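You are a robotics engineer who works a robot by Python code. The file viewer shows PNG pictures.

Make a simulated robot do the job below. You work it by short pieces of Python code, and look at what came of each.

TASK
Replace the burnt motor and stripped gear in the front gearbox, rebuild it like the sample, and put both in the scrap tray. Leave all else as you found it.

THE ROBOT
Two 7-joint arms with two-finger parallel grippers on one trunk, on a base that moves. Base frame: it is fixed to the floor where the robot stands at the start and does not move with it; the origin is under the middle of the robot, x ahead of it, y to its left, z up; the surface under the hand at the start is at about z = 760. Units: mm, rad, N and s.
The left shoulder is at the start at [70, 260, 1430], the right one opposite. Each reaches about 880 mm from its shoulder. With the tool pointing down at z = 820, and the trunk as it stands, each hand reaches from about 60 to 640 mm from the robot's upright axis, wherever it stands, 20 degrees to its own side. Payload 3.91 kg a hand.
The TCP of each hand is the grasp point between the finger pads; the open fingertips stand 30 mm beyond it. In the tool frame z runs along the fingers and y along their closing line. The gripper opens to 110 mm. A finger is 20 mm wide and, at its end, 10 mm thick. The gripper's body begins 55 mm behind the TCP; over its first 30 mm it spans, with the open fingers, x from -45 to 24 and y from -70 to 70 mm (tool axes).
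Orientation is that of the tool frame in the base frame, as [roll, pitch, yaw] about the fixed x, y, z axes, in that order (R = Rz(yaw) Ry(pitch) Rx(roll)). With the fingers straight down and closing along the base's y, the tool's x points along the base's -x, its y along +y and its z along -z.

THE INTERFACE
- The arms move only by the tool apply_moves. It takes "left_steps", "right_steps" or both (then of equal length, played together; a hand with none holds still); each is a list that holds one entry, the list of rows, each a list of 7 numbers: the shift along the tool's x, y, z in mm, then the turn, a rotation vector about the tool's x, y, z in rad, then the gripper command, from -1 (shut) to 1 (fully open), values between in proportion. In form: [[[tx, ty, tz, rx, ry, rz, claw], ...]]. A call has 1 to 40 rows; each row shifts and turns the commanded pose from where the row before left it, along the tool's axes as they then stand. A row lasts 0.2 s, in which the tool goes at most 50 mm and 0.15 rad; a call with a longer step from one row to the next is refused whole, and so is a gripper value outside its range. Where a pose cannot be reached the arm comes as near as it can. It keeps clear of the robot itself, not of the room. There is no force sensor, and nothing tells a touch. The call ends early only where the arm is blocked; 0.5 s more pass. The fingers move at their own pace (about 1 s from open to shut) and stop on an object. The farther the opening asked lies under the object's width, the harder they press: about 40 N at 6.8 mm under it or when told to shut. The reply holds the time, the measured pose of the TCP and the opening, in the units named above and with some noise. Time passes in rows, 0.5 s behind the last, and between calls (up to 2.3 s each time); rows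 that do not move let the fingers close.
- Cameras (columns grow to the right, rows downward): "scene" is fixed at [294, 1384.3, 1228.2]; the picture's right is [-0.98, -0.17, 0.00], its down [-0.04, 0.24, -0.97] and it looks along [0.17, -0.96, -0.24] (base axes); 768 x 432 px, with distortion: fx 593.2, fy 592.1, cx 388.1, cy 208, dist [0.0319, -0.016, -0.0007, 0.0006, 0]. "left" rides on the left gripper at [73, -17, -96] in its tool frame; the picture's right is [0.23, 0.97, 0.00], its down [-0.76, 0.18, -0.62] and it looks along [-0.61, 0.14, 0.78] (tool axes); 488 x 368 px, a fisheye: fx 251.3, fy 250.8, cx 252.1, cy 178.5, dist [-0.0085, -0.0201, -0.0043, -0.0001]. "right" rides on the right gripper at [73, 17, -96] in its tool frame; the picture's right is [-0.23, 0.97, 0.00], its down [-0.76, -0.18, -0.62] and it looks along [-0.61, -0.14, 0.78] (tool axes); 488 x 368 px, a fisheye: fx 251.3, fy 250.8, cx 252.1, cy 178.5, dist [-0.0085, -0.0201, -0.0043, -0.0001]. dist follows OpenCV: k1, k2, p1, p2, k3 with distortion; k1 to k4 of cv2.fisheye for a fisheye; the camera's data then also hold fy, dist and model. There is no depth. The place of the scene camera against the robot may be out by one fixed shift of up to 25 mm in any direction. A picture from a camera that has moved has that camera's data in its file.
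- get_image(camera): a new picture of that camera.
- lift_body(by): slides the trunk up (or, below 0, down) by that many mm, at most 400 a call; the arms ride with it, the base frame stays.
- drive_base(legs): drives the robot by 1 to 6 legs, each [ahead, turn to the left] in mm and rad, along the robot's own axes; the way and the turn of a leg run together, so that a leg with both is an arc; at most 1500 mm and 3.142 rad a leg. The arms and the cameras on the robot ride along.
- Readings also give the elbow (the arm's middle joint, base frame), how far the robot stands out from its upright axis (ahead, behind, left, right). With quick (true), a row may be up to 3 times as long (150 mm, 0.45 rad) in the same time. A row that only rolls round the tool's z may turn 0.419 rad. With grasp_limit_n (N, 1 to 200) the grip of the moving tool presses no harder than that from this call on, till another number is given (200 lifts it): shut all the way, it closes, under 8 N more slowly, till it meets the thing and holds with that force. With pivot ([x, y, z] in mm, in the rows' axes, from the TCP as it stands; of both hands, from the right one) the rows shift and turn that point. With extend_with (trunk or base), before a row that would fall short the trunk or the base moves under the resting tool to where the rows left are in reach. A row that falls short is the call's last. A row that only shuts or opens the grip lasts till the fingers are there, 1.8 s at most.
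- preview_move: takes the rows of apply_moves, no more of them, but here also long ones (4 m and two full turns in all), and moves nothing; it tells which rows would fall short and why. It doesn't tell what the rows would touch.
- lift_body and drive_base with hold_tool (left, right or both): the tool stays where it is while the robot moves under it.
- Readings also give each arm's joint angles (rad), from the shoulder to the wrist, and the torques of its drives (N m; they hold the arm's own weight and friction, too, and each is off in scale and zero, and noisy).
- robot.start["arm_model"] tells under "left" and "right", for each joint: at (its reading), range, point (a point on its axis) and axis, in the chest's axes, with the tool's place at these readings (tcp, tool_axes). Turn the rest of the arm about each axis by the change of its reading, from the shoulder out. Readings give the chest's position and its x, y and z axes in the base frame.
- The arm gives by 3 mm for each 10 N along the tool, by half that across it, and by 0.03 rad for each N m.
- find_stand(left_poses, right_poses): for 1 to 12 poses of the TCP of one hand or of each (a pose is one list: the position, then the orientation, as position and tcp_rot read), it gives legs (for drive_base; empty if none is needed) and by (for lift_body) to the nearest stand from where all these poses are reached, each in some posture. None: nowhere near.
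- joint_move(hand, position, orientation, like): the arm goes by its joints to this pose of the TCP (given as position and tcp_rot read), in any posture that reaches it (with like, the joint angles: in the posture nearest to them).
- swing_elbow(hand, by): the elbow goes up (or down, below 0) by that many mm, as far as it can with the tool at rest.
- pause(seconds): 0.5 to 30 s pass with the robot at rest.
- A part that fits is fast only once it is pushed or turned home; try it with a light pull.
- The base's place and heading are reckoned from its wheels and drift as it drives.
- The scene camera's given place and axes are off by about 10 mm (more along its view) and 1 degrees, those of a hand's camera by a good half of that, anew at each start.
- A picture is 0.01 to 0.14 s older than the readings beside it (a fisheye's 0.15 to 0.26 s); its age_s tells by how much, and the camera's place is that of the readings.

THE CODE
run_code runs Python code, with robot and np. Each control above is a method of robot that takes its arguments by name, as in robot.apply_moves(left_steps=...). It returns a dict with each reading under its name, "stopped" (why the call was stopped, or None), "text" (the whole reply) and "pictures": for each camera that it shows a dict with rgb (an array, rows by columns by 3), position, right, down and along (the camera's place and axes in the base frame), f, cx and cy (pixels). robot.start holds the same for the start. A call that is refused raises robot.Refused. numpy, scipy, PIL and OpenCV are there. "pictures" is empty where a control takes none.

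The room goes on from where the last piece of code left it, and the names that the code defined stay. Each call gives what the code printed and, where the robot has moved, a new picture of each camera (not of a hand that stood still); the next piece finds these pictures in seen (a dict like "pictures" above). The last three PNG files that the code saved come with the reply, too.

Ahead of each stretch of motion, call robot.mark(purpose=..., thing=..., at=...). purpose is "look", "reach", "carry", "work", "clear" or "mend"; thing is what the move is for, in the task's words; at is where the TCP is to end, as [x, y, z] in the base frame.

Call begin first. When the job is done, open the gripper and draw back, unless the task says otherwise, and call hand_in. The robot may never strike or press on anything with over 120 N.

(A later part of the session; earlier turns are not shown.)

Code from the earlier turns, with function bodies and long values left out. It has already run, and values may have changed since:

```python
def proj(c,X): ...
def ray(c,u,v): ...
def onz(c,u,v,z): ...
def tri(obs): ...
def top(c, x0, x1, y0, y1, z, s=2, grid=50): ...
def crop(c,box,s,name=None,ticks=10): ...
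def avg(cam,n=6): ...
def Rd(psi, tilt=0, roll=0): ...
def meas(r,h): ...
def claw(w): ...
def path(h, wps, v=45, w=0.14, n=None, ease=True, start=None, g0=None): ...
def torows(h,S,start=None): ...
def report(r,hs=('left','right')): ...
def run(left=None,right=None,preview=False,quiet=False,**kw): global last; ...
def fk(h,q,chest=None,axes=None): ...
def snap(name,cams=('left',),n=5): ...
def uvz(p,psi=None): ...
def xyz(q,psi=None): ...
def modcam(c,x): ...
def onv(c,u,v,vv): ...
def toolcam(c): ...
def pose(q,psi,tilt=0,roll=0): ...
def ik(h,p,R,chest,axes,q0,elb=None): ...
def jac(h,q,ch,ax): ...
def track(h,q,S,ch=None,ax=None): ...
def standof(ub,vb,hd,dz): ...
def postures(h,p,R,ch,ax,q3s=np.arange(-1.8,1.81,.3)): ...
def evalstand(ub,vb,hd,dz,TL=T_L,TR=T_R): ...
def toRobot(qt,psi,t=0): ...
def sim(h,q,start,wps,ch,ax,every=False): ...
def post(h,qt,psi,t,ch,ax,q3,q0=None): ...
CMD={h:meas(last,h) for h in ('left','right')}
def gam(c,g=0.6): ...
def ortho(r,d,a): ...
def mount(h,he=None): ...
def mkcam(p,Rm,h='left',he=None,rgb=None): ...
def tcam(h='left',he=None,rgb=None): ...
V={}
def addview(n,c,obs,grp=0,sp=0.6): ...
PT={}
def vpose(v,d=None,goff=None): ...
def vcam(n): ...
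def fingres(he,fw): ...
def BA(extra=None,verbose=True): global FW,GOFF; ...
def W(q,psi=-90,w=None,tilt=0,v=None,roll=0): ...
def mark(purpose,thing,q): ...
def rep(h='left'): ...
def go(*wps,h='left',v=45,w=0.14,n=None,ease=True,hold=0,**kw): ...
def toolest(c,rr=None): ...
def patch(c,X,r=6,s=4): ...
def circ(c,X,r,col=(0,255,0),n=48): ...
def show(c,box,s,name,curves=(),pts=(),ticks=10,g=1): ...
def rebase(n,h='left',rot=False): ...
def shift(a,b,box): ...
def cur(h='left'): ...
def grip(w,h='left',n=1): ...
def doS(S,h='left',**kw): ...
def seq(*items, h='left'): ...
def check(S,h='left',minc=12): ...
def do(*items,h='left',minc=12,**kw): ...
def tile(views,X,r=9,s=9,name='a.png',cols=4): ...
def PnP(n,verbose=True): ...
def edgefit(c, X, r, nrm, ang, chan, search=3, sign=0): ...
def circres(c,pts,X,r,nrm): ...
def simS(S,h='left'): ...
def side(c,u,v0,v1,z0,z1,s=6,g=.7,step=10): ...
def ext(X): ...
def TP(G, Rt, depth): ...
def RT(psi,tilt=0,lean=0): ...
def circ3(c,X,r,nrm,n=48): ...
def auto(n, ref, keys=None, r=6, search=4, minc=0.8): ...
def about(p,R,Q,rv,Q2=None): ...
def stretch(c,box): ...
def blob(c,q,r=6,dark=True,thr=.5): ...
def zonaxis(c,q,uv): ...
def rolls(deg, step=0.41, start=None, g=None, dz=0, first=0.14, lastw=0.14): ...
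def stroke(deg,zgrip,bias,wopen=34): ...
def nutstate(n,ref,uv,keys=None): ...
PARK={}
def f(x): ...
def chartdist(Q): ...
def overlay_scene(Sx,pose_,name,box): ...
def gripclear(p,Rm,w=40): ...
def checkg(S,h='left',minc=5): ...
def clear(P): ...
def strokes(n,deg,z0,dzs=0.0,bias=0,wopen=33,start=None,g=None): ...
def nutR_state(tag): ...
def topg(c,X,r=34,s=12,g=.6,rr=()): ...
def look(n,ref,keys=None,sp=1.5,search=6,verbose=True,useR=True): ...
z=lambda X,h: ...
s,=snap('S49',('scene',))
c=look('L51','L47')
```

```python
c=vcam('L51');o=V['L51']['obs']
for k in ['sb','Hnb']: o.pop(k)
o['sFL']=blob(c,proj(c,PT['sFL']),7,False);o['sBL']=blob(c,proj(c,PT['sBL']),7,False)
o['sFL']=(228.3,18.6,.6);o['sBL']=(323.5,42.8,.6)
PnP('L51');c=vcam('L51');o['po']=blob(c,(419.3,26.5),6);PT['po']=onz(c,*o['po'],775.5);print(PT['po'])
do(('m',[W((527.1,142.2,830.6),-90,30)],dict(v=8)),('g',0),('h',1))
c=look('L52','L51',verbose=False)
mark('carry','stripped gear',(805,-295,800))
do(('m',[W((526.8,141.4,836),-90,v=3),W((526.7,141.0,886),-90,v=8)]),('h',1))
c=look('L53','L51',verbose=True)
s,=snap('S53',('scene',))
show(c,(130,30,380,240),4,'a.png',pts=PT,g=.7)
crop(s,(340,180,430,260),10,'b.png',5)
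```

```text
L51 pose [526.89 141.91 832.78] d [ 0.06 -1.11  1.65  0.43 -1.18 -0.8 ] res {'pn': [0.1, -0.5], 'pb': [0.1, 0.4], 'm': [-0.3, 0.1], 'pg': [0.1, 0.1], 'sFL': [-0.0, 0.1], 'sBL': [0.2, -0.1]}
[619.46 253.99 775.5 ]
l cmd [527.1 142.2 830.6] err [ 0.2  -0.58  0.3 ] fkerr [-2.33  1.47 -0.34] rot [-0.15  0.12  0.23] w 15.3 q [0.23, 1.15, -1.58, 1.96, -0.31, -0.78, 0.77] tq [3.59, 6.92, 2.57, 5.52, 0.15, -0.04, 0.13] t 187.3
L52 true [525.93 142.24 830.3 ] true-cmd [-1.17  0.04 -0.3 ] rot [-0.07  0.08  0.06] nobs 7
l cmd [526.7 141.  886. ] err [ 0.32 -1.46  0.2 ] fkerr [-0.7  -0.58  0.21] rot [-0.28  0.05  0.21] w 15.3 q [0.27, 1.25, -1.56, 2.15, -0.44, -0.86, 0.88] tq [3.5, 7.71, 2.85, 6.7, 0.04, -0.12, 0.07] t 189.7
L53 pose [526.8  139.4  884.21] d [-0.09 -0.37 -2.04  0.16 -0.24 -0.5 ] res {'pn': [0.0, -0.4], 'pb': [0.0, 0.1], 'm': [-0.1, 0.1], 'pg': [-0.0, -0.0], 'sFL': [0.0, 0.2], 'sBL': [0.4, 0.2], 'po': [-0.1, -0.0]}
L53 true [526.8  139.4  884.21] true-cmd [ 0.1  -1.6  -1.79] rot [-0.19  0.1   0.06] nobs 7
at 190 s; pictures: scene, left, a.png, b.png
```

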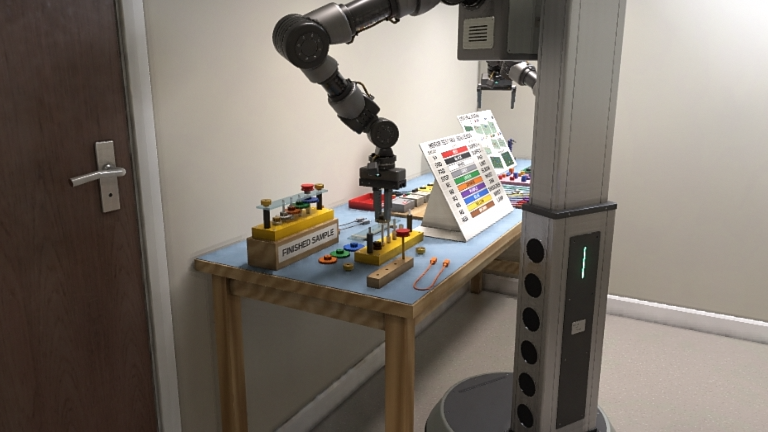

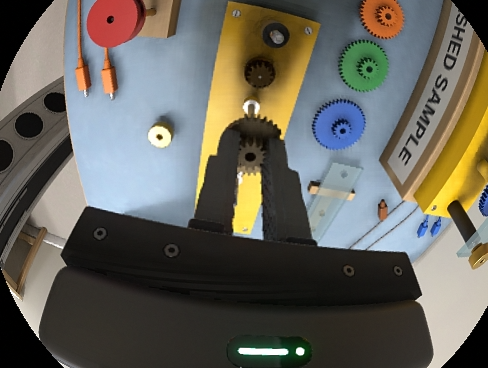

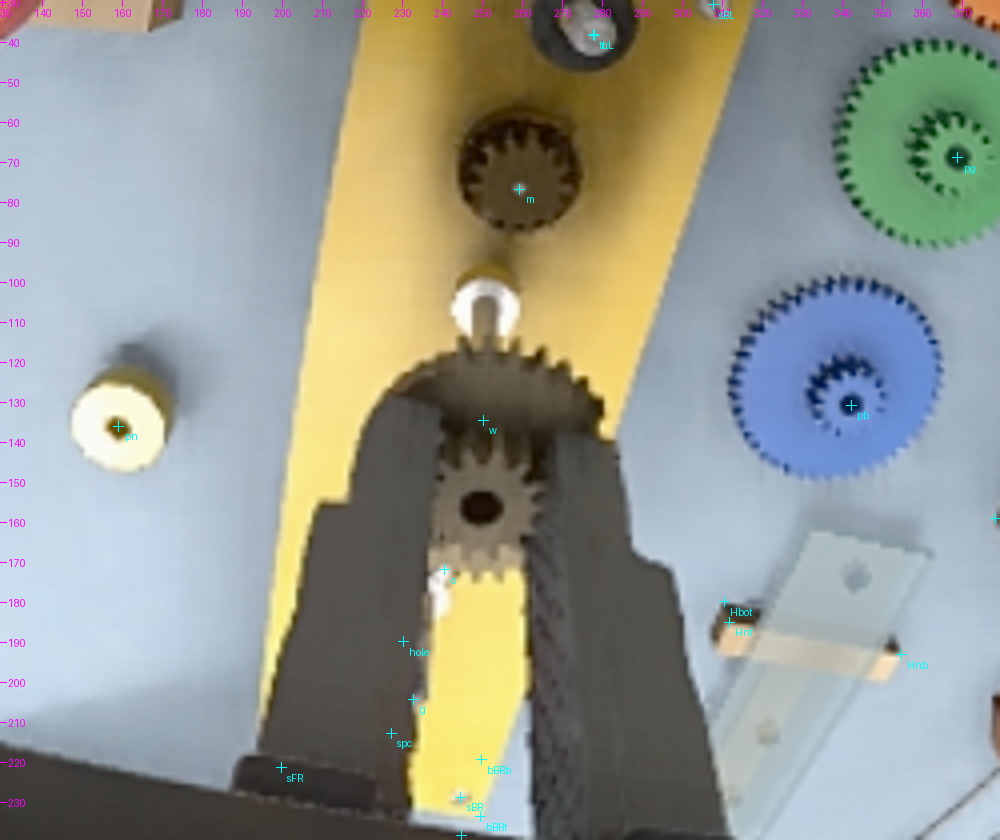

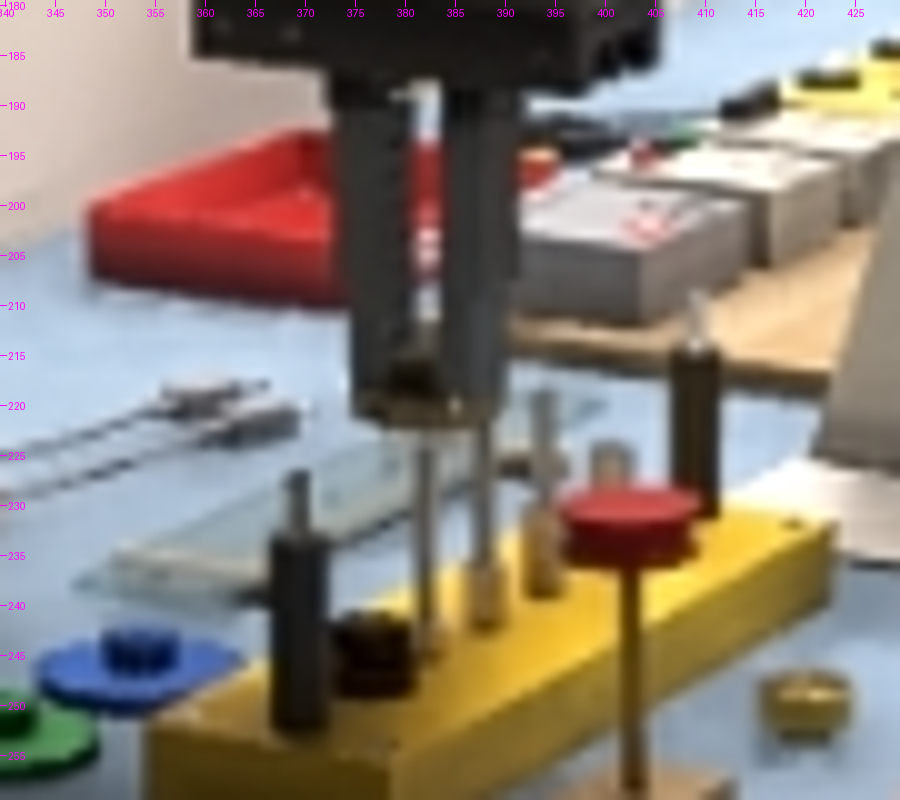

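```python
print('shoulder',uvz(np.array([395,72,1430.])))
S=seq(('m',[W((590,105,892),-85),W((660,0,890),-70,tilt=6),W((740,-180,875),-52,tilt=15),W((785,-265,860),-45,tilt=20)],dict(v=48)),('m',[W((800,-290,800),-45,tilt=20)],dict(v=30)))
simS(S);checkg(S)
pv=robot.preview_move(left_steps=[torows('left',S)]);print(pv['text'])
```

```text
shoulder [ 354.41  188.68 1430.  ]
tcp [546. 130. 888.] cam [527. 209. 988.] [0.34, 1.23, -1.53, 2.14, -0.57, -0.83, 1.0] j5 [ 593.  162. 1130.] elb [ 623.  336. 1285.] 0.0 153
tcp [585. 108. 892.] cam [562. 186. 992.] [0.45, 1.19, -1.49, 2.1, -0.77, -0.76, 1.17] j5 [ 632.  132. 1138.] elb [ 640.  318. 1280.] 0.0 141
tcp [612.  72. 891.] cam [581. 151. 989.] [0.52, 1.12, -1.45, 2.05, -0.86, -0.72, 1.31] j5 [ 656.  101. 1139.] elb [ 652.  297. 1267.] 0.0 124
tcp [637.  35. 891.] cam [598. 114. 985.] [0.57, 1.06, -1.42, 2.0, -0.91, -0.69, 1.43] j5 [ 677.   71. 1140.] elb [ 664.  274. 1255.] 0.0 113
tcp [661.  -3. 890.] cam [614.  76. 981.] [0.62, 0.98, -1.39, 1.93, -0.95, -0.67, 1.53] j5 [ 696.   41. 1139.] elb [ 674.  249. 1243.] 0.0 108
tcp [679. -44. 886.] cam [625.  34. 974.] [0.65, 0.9, -1.37, 1.86, -0.97, -0.67, 1.6] j5 [ 708.    7. 1135.] elb [ 682.  220. 1229.] 0.0 104
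tcp [698. -84. 883.] cam [636.  -8. 967.] [0.68, 0.81, -1.35, 1.77, -0.97, -0.68, 1.66] j5 [ 720.  -27. 1130.] elb [ 688.  189. 1217.] 0.0 108
tcp [ 716. -125.  880.] cam [648. -51. 960.] [0.71, 0.72, -1.33, 1.67, -0.96, -0.69, 1.7] j5 [ 731.  -60. 1125.] elb [ 692.  156. 1206.] 0.0 119
tcp [ 734. -166.  876.] cam [659. -95. 953.] [0.73, 0.63, -1.31, 1.56, -0.94, -0.7, 1.72] j5 [ 741.  -93. 1120.] elb [ 694.  123. 1197.] 0.0 130
tcp [ 754. -206.  870.] cam [ 673. -137.  943.] [0.76, 0.54, -1.3, 1.43, -0.88, -0.7, 1.7] j5 [ 750. -125. 1111.] elb [ 693.   88. 1191.] 0.0 141
tcp [ 775. -245.  863.] cam [ 688. -179.  932.] [0.78, 0.45, -1.3, 1.27, -0.8, -0.69, 1.66] j5 [ 758. -156. 1101.] elb [ 690.   51. 1186.] 0.0 154
tcp [ 785. -265.  860.] cam [ 696. -200.  927.] [0.79, 0.39, -1.3, 1.19, -0.76, -0.68, 1.64] j5 [ 761. -172. 1096.] elb [ 687.   31. 1185.] 0.0 160
tcp [ 788. -269.  850.] cam [ 698. -204.  917.] [0.79, 0.37, -1.32, 1.13, -0.72, -0.65, 1.6] j5 [ 761. -176. 1087.] elb [ 684.   23. 1183.] 0.0 162
tcp [ 792. -278.  830.] cam [ 703. -212.  897.] [0.79, 0.31, -1.34, 1.0, -0.66, -0.6, 1.54] j5 [ 761. -184. 1068.] elb [ 676.    4. 1178.] 0.0 154
tcp [ 798. -286.  810.] cam [ 708. -221.  877.] [0.79, 0.25, -1.36, 0.85, -0.6, -0.52, 1.48] j5 [ 760. -194. 1050.] elb [ 666.  -19. 1174.] 0.0 143
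tcp [ 800. -290.  800.] cam [ 711. -225.  867.] [0.79, 0.21, -1.37, 0.75, -0.58, -0.48, 1.45] j5 [ 760. -199. 1042.] elb [ 659.  -33. 1172.] 0.0 136
gripper-chart clearance 94.0
every row is in reach
at 190 s; pictures: scene
```

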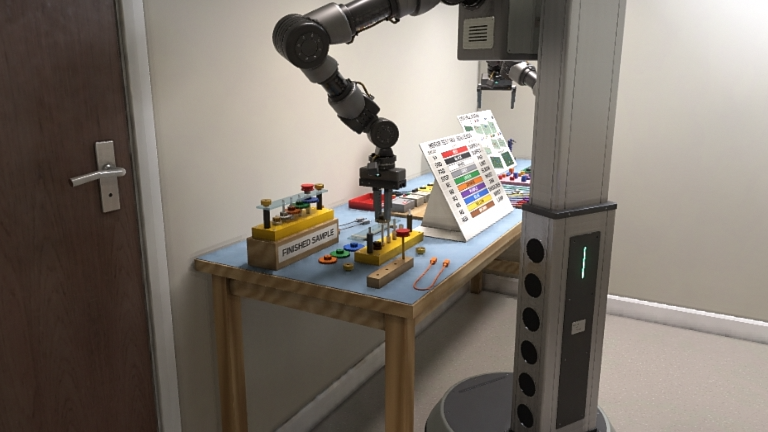

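```python
S=seq(('m',[W((590,105,893),-85),W((660,0,890),-70,tilt=6),W((740,-180,875),-52,tilt=15),W((780,-255,862),-45,tilt=20,v=32)],dict(v=48)),('h',1))
check(S);checkg(S);doS(S)
c,s=snap('L54',('left','scene'));addview('L54',c,{},sp=1.5)
show(vcam('L54'),(0,0,488,368),2,'a.png',pts=PT,g=.8)
top(vcam('L54'),700,960,-450,-50,760,2.5,50).save('b.png')
```

```text
gripper-chart clearance 92.0
l cmd [ 780. -255.  862.] err [ 1.22 -1.    0.9 ] fkerr [0.36 2.64 1.25] rot [-0.14 -0.11  0.25] w 15.3 q [0.78, 0.43, -1.3, 1.25, -0.77, -0.7, 1.66] tq [20.49, -0.2, 8.92, 5.97, 0.76, -0.03, 0.08] t 192.7
at 193 s; pictures: scene, left, a.png, b.png
```

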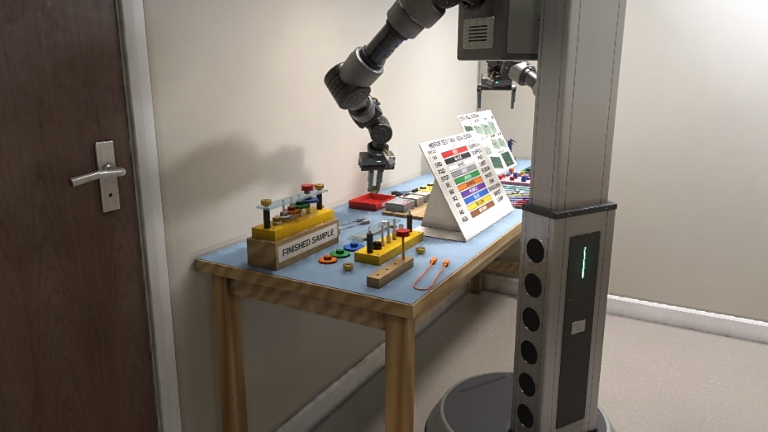

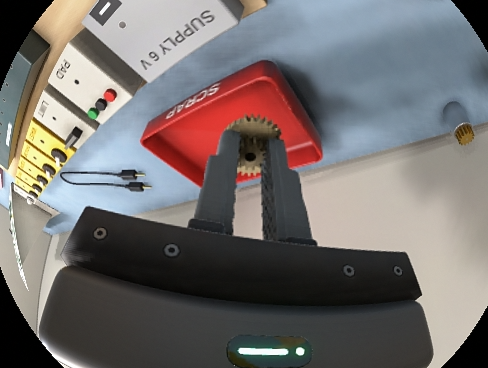

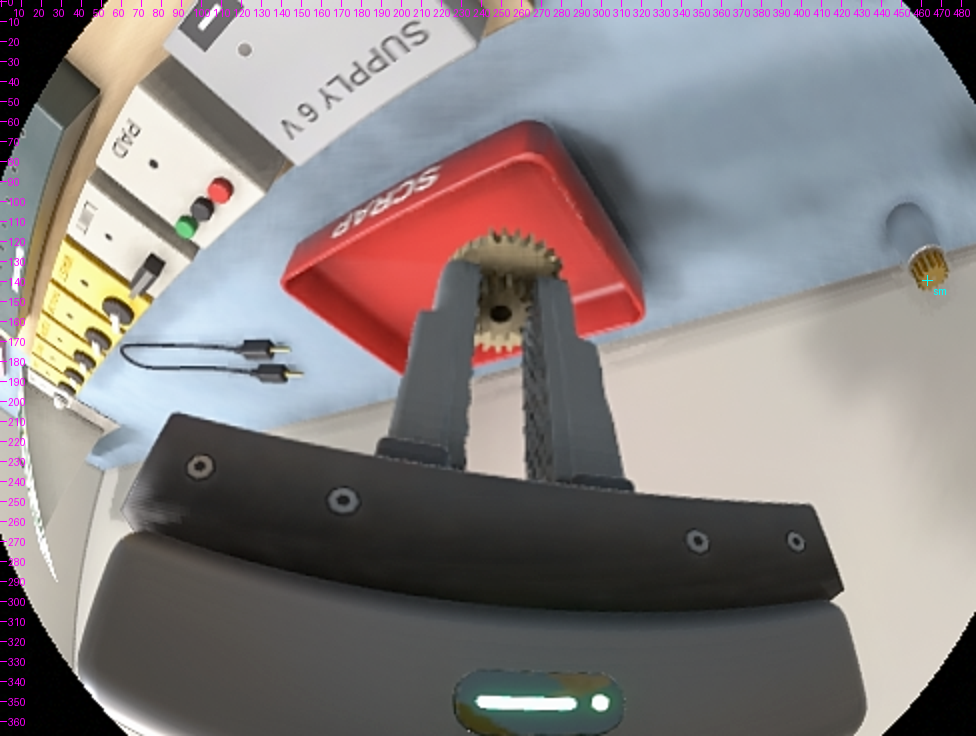

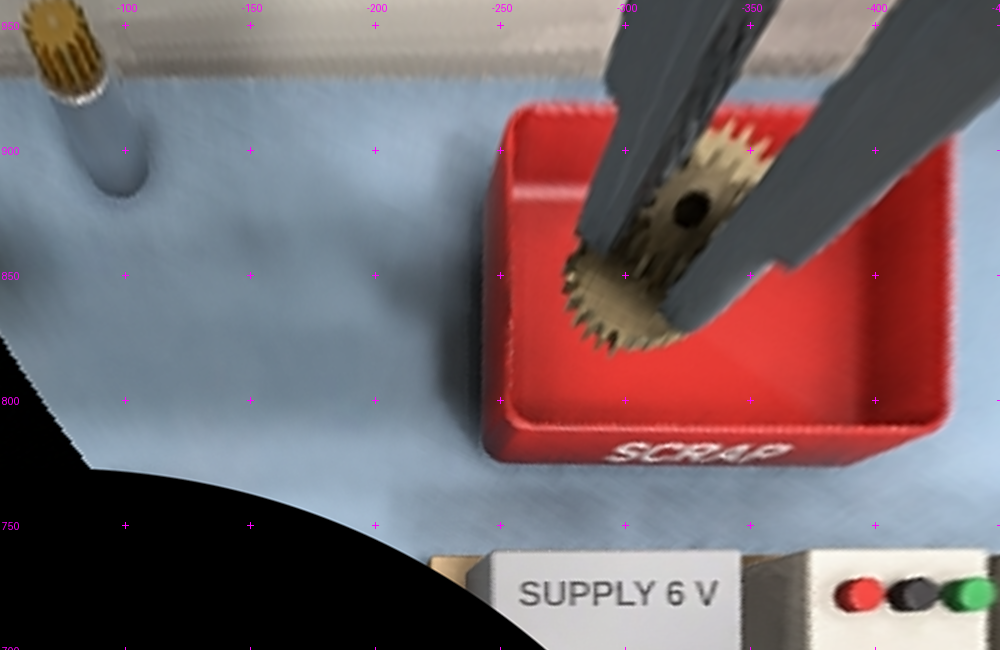

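```python
mark('carry','stripped gear',(804,-308,806))
S=seq(('m',[W((798,-298,838),-45,tilt=21),W((804,-308,806),-45,tilt=21,v=13)],dict(v=26)),('h',1))
simS(S[-2:]);check(S);doS(S)
c,s=snap('L55',('left','scene'));addview('L55',c,{},sp=1.5)
show(vcam('L55'),(0,0,488,368),2,'a.png',pts=PT,g=.8)
crop(s,(330,160,420,230),10,'b.png',5)
```

```text
tcp [ 804. -308.  806.] cam [ 714. -242.  871.] [0.81, 0.17, -1.37, 0.7, -0.56, -0.47, 1.44] j5 [ 760. -215. 1046.] elb [ 656.  -49. 1176.] 0.0 135
tcp [ 804. -308.  806.] cam [ 714. -242.  871.] [0.81, 0.17, -1.37, 0.7, -0.56, -0.47, 1.44] j5 [ 760. -215. 1046.] elb [ 656.  -49. 1176.] 0.0 135
l cmd [ 804. -308.  806.] err [ 1.6  -1.73  1.3 ] fkerr [-0.18  1.12  1.1 ] rot [-0.01 -0.05  0.18] w 15.3 q [0.8, 0.17, -1.35, 0.72, -0.56, -0.48, 1.43] tq [22.44, -1.69, 5.98, 4.36, 0.92, 0.05, 0.02] t 194.5
at 195 s; pictures: scene, left, a.png, b.png
```

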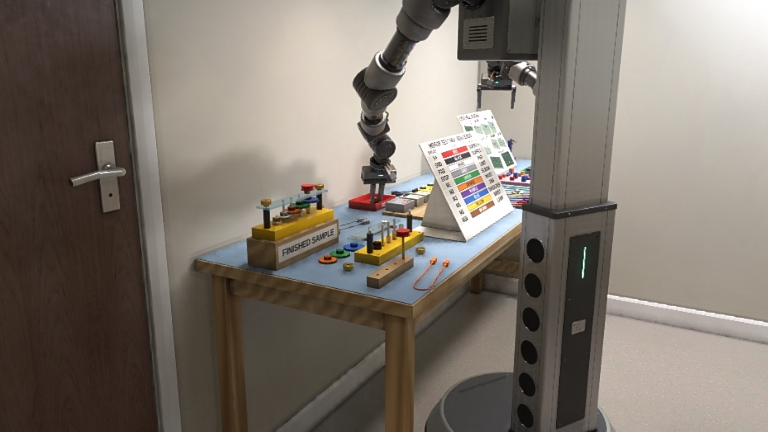

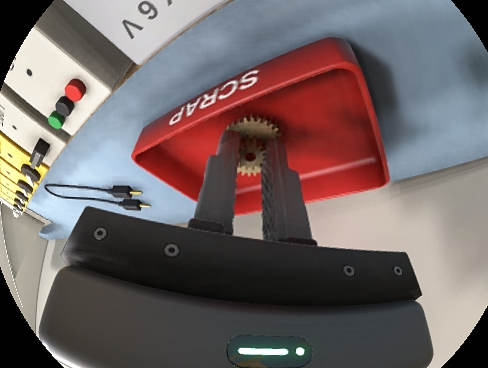

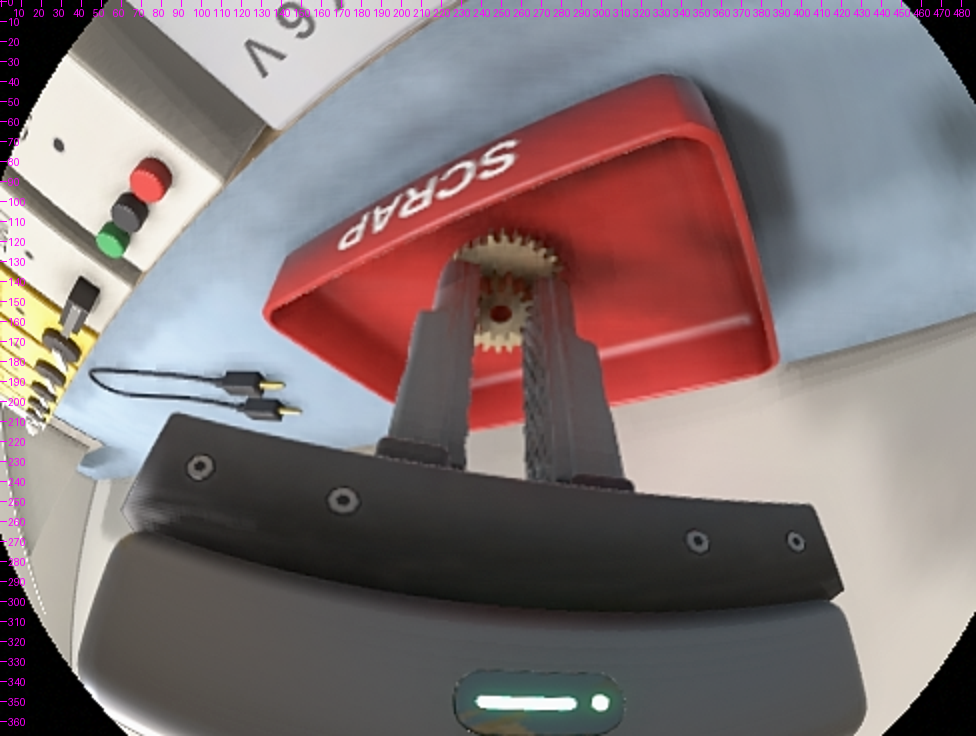

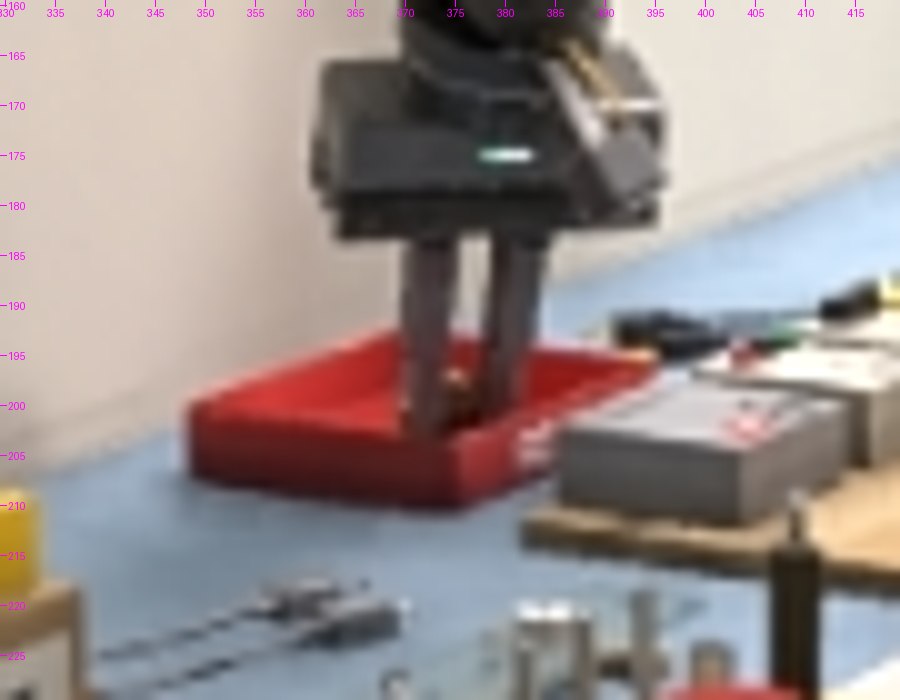

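```python
mark('clear','stripped gear',(785,-270,860))
do(('m',[W((804,-308,804.5),-45,tilt=21)]),('g',36),('m',[W((796,-298,835),-45,tilt=21),W((780,-258,862),-45,tilt=20)],dict(v=36)))
c,=snap('L56');addview('L56',c,{},sp=1.5);show(vcam('L56'),(120,20,488,220),3,'b.png',pts=PT,g=.8)
mark('reach','burnt motor',(526.1,170,816))
S=seq(('m',[W((740,-180,876),-52,tilt=15),W((660,0,892),-70,tilt=6),W((590,122,895),-85),W((527,170.8,886),-90,38,v=36),W((527.2,171,850),-90,38,v=16),W((527.2,170.9,828),-90,38,v=9)],dict(v=48)),('h',1))
check(S);checkg(S);doS(S)
c=look('L57','L51')
show(c,(0,0,488,368),2,'a.png',[circ(c,(526.1,170,791),12.3)],pts=PT,g=.8)
```

```text
l cmd [ 780. -258.  862.] err [1.02 1.94 0.5 ] fkerr [-0.16  3.81  0.5 ] rot [-0.15 -0.29  0.22] w 36.1 q [0.78, 0.43, -1.3, 1.25, -0.76, -0.7, 1.65] tq [21.2, -0.79, 8.96, 4.92, 0.76, 0.01, 0.11] t 196.6
gripper-chart clearance 92.0
l cmd [527.2 170.9 828. ] err [ 0.33 -1.7  -0.3 ] fkerr [-1.92  0.61 -1.21] rot [-0.12 -0.2   0.28] w 38.3 q [0.19, 1.19, -1.6, 1.93, -0.21, -0.73, 0.7] tq [1.29, 7.95, 1.27, 5.18, 0.22, -0.13, 0.05] t 200.5
L57 pose [526.38 170.12 827.35] d [ 0.15 -0.4   0.56  0.26 -1.06 -1.73] res {'pn': [-0.0, -0.5], 'pb': [0.1, 0.4], 'm': [-0.2, -0.1], 'pg': [-0.0, 0.1], 'sFL': [-0.0, -0.1], 'sBL': [0.4, -0.0], 'po': [-0.0, 0.2]}
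L57 true [526.38 170.12 827.35] true-cmd [-0.82 -0.78 -0.65] rot [-0.08 -0.22  0.05] nobs 7
at 201 s; pictures: scene, left, b.png, a.png
```

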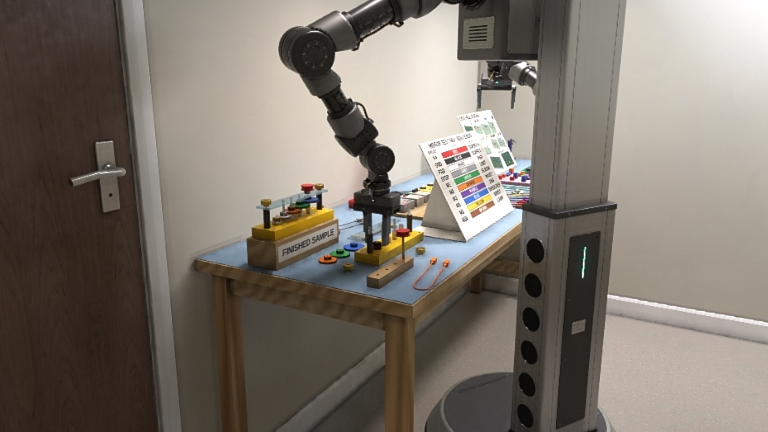

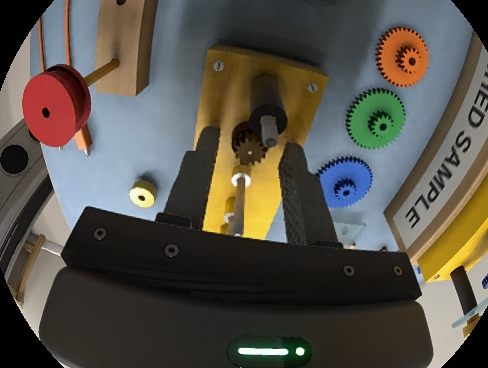

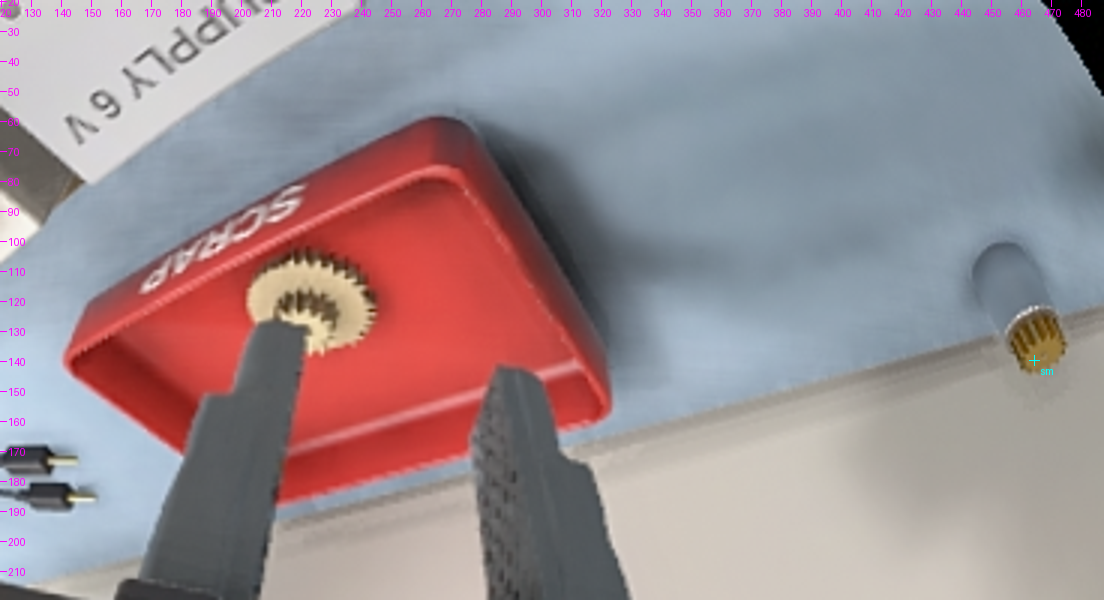

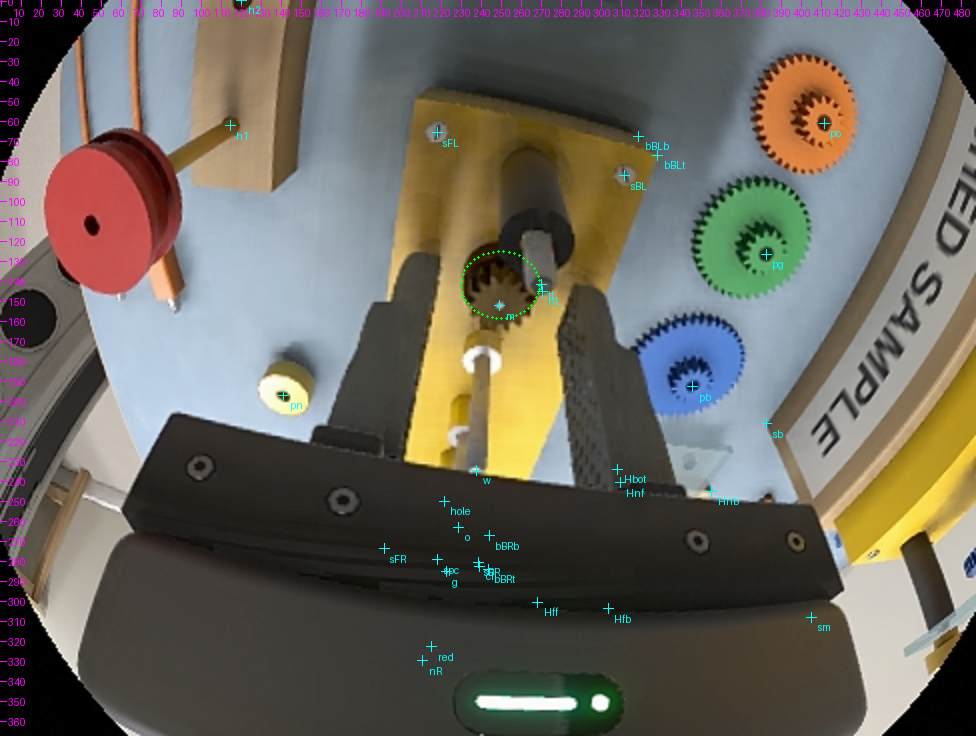

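```python
do(('m',[W((527.1,170.8,816),-90,36)],dict(v=6)),('g',0),('h',1))
c=look('L58','L57',['pn','pg','po','sFL','sBL','m'],verbose=False)
show(c,(190,90,320,200),7,'b.png',pts=PT,g=.6)
mark('work','burnt motor',(526.5,170,828))
do(('m',[W((526.7,170.5,828),-90)],dict(v=2.5)),('h',1))
c=look('L59','L57',['pn','pg','po','sFL','sBL'],verbose=False)
print(shift(V['L58']['c'],V['L59']['c'],(240,148,258,175)))
show(c,(190,90,320,200),7,'a.png',pts=PT,g=.6)
s,=snap('S59',('scene',));crop(s,(350,200,420,270),12,'c.png',5)
```

```text
l cmd [527.1 170.8 816. ] err [ 0.73 -0.25 -0.5 ] fkerr [-1.73  1.49 -0.58] rot [-0.04 -0.1   0.26] w 22.3 q [0.18, 1.17, -1.6, 1.89, -0.2, -0.71, 0.69] tq [2.08, 8.92, 2.12, 5.01, 0.02, -0.06, 0.14] t 202.3
L58 true [526.25 170.03 815.21] true-cmd [-0.85 -0.77 -0.79] rot [-0.   -0.14  0.03] nobs 5
l cmd [526.7 170.5 828. ] err [-1.04 -1.37  0.2 ] fkerr [-1.52  1.22 -0.66] rot [-0.03 -0.18  0.17] w 22.3 q [0.18, 1.19, -1.6, 1.93, -0.21, -0.73, 0.7] tq [2.02, 8.41, 2.07, 5.29, 0.01, -0.05, 0.1] t 203.9
L59 true [525.89 169.86 827.25] true-cmd [-0.81 -0.64 -0.75] rot [ 0.01 -0.14  0.05] nobs 5
(array([0.04, 0.14], dtype=float32), 0.8960225905639547)
at 204 s; pictures: scene, left, b.png, a.png, c.png
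```

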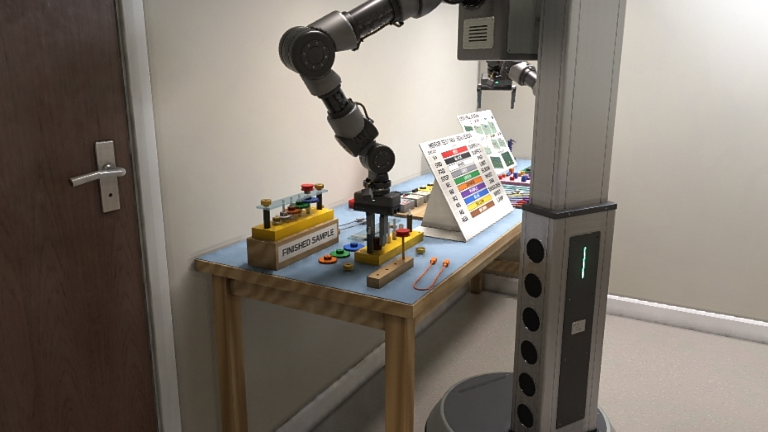

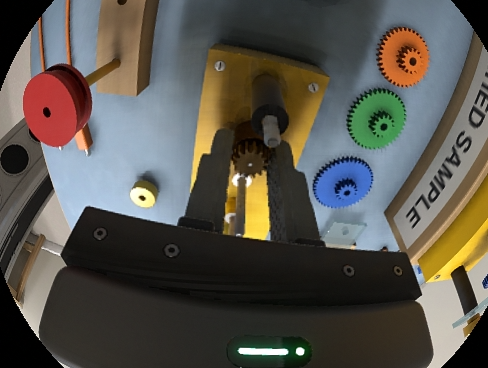

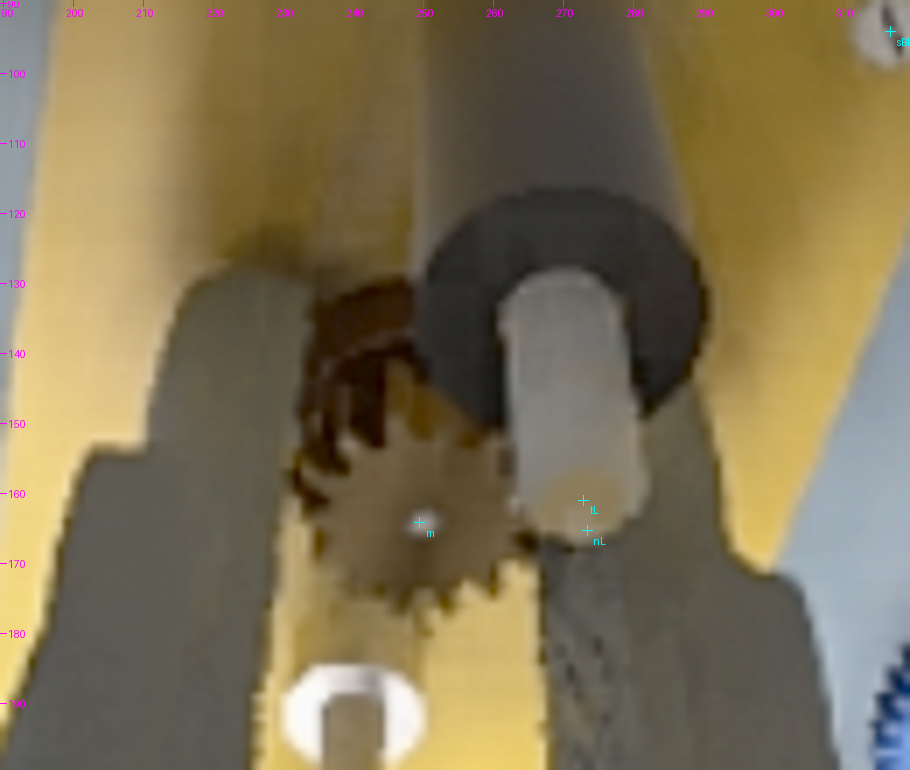

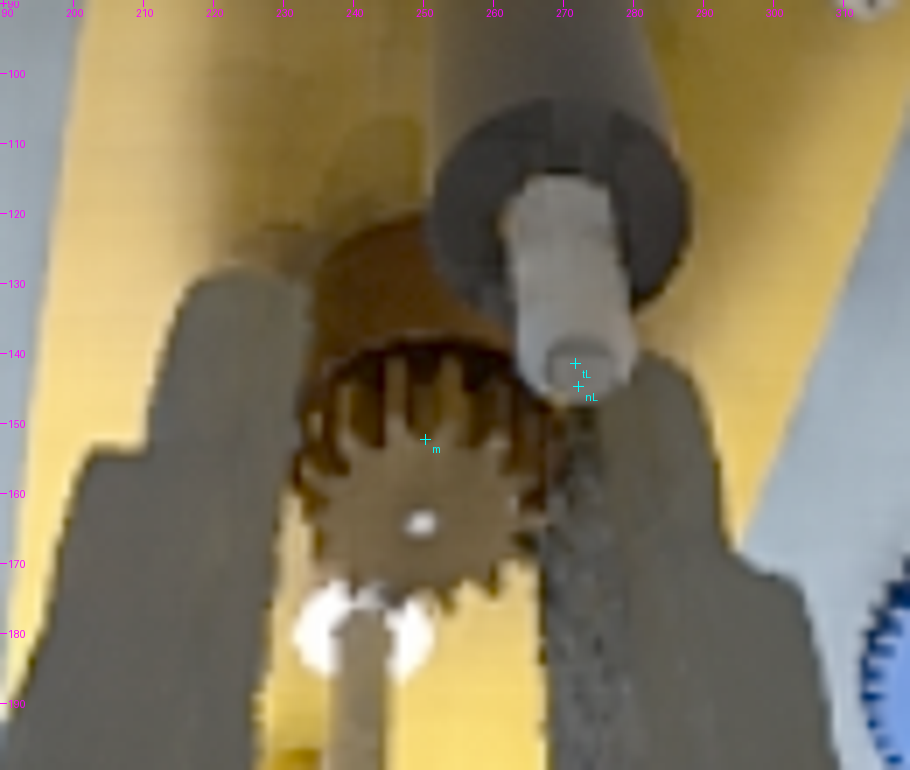

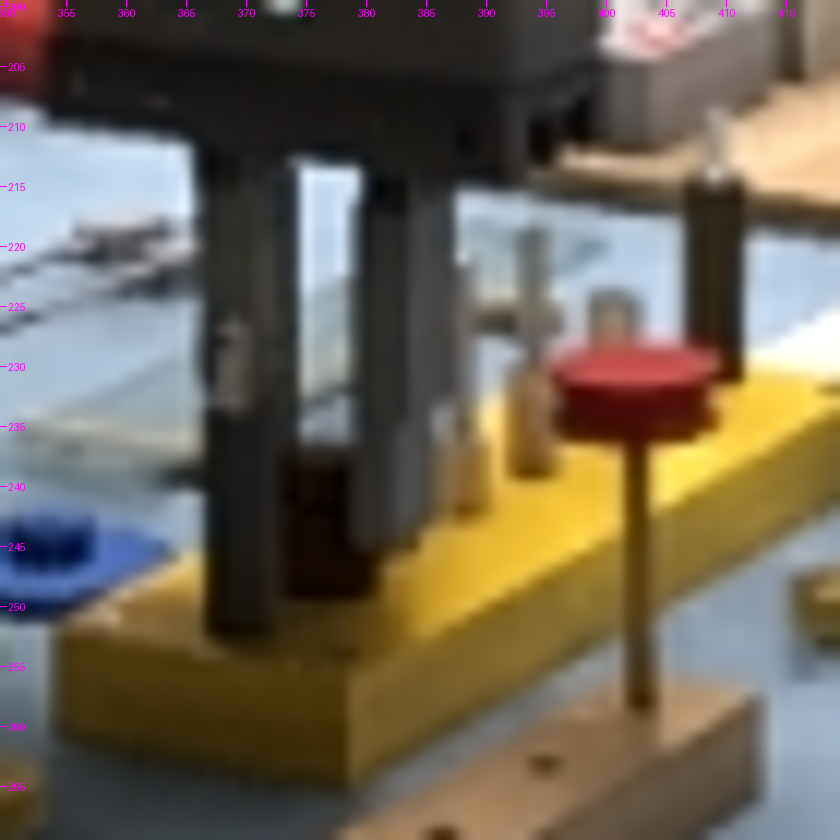

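```python
mark('carry','burnt motor',(828,-272,815))
do(('m',[W((526.7,170.5,842),-90,v=5),W((526.7,170.5,885),-90,v=18),W((560,165,900),-90,v=24),W((585,135,902),-87,v=24)]),('h',1))
c=look('L60','L53',['pn','pg','po','pb','sFL','sBL'],verbose=True)
show(c,(0,0,488,368),2,'a.png',[circ(c,(526.1,170,784),12.3)],pts=PT,g=.8)
q=proj(c,np.array([526.1,170,784])).astype(int)
show(c,(q[0]-35,q[1]-35,q[0]+35,q[1]+35),12,'b.png',[circ(c,(526.1,170,784),12.5),circ(c,(526.1,170,764),12.5)],g=.7,ticks=5)
```

```text
l cmd [585. 135. 902.] err [ 0.59 -1.02 -0.4 ] fkerr [-1.35  0.24 -1.19] rot [-0.36 -0.11  0.17] w 22.3 q [0.39, 1.28, -1.47, 2.12, -0.67, -0.73, 1.05] tq [5.53, 8.05, 5.24, 6.05, 0.06, -0.14, 0.12] t 206.6
L60 pose [585.21 134.25 899.69] d [ 0.45 -0.16 -1.11  0.03 -0.26 -0.09] res {'pn': [0.1, -0.1], 'pb': [-0.0, 0.1], 'pg': [-0.0, -0.0]}
L60 true [585.21 134.25 899.69] true-cmd [ 0.21 -0.75 -2.31] rot [-0.3  -0.11  0.05] nobs 3
at 207 s; pictures: scene, left, a.png, b.png
```

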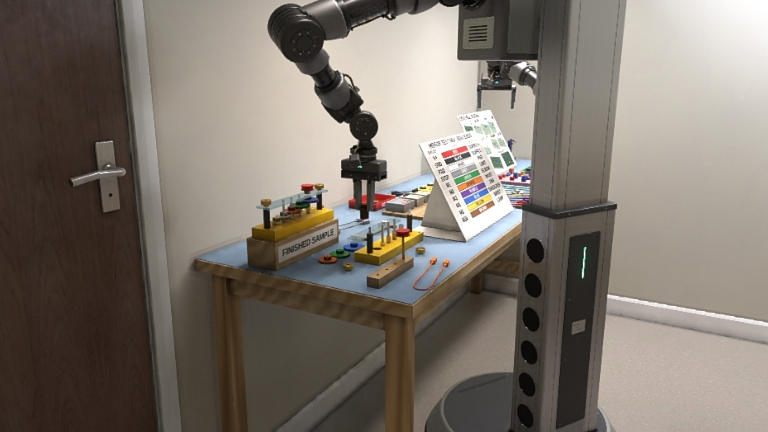

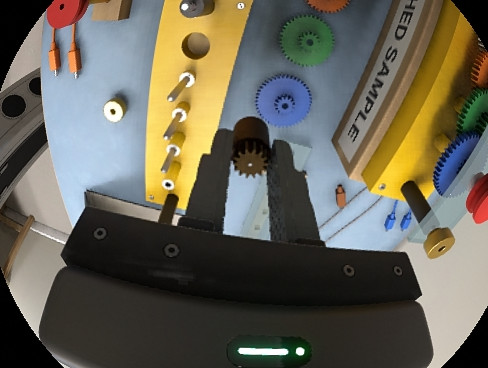

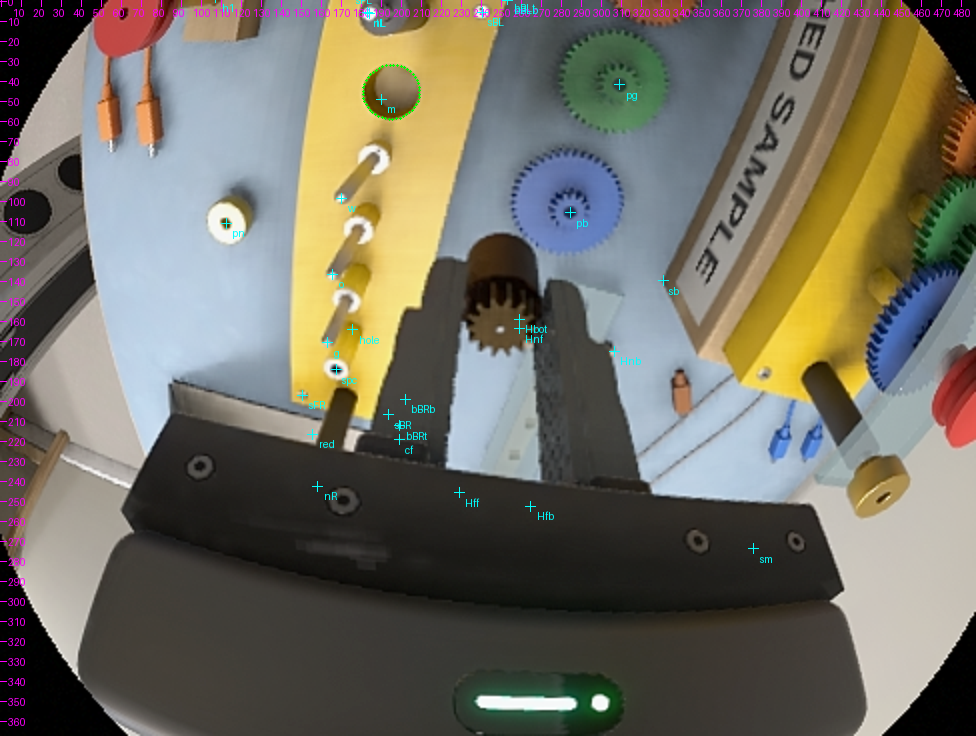

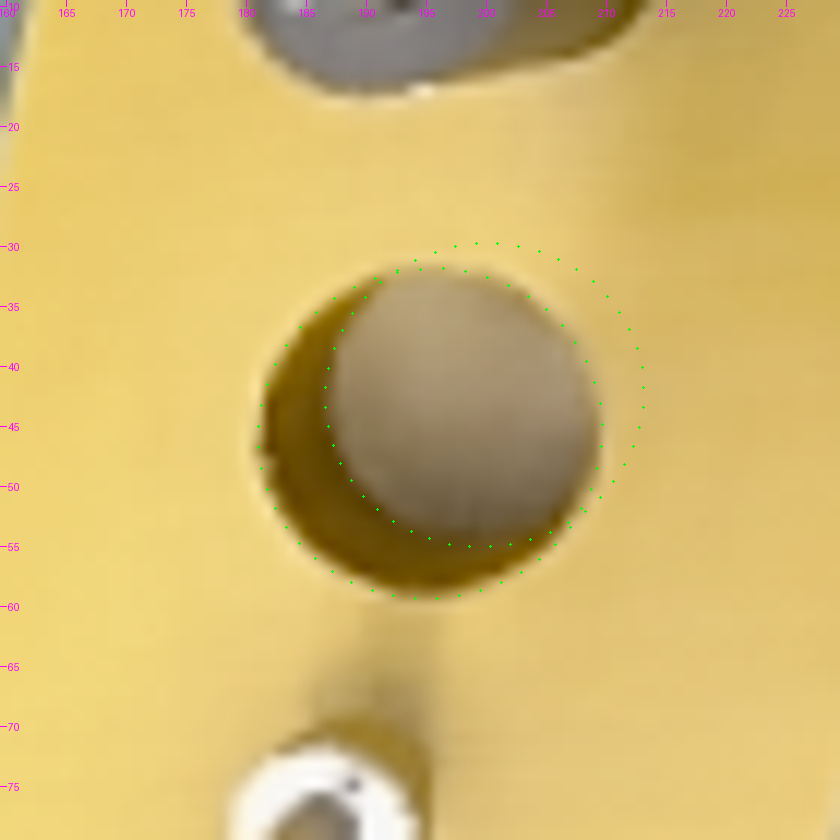

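```python
c=vcam('L56');print('gear in tray',onz(c,222.5,120,768))
mark('carry','burnt motor',(840,-276,815))
S=seq(('m',[W((660,0,900),-70,tilt=6),W((760,-170,882),-52,tilt=15),W((826,-260,858),-45,tilt=21,v=36),W((840,-276,832),-45,tilt=21,v=20),W((840,-276,815),-45,tilt=21,v=9)],dict(v=48)),('h',1))
simS(S[-6:]);check(S);checkg(S);doS(S)
c,s=snap('L61',('left','scene'));addview('L61',c,{},sp=1.5)
show(vcam('L61'),(0,0,488,368),2,'a.png',pts=PT,g=.8)
crop(s,(330,160,420,230),10,'b.png',5)
```

```text
gear in tray [ 808.13 -313.09  768.  ]
tcp [ 828. -263.  854.] cam [ 738. -197.  918.] [0.67, 0.8, -1.31, 1.7, -0.92, -0.67, 1.54] j5 [ 726.  -10. 1127.] elb [ 684.  201. 1219.] 25.0 117
tcp [ 836. -272.  839.] cam [ 746. -206.  904.] [0.82, 0.31, -1.27, 0.88, -0.66, -0.52, 1.43] j5 [ 795. -176. 1077.] elb [ 682.   -2. 1186.] 0.0 168
tcp [ 840. -276.  828.] cam [ 750. -210.  892.] [0.82, 0.27, -1.28, 0.78, -0.63, -0.48, 1.39] j5 [ 795. -181. 1067.] elb [ 677.  -17. 1185.] 0.0 159
tcp [ 840. -276.  819.] cam [ 750. -210.  884.] [0.82, 0.24, -1.29, 0.72, -0.6, -0.45, 1.37] j5 [ 793. -182. 1059.] elb [ 672.  -24. 1182.] 0.0 154
tcp [ 840. -276.  815.] cam [ 750. -210.  880.] [0.82, 0.23, -1.29, 0.7, -0.59, -0.44, 1.35] j5 [ 792. -183. 1056.] elb [ 670.  -27. 1181.] 0.1 151
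tcp [ 840. -276.  815.] cam [ 750. -210.  880.] [0.82, 0.23, -1.29, 0.7, -0.59, -0.44, 1.35] j5 [ 792. -183. 1056.] elb [ 670.  -27. 1181.] 0.1 151
gripper-chart clearance 91.0
l cmd [ 840. -276.  815.] err [1.28 1.17 1.2 ] fkerr [-0.    2.79  1.77] rot [ 0.05 -0.33 -0.11] w 22.3 q [0.82, 0.25, -1.33, 0.73, -0.59, -0.43, 1.39] tq [22.81, -1.05, 6.13, 3.52, 1.02, 0.16, 0.01] t 210.3
at 210 s; pictures: scene, left, a.png, b.png
```

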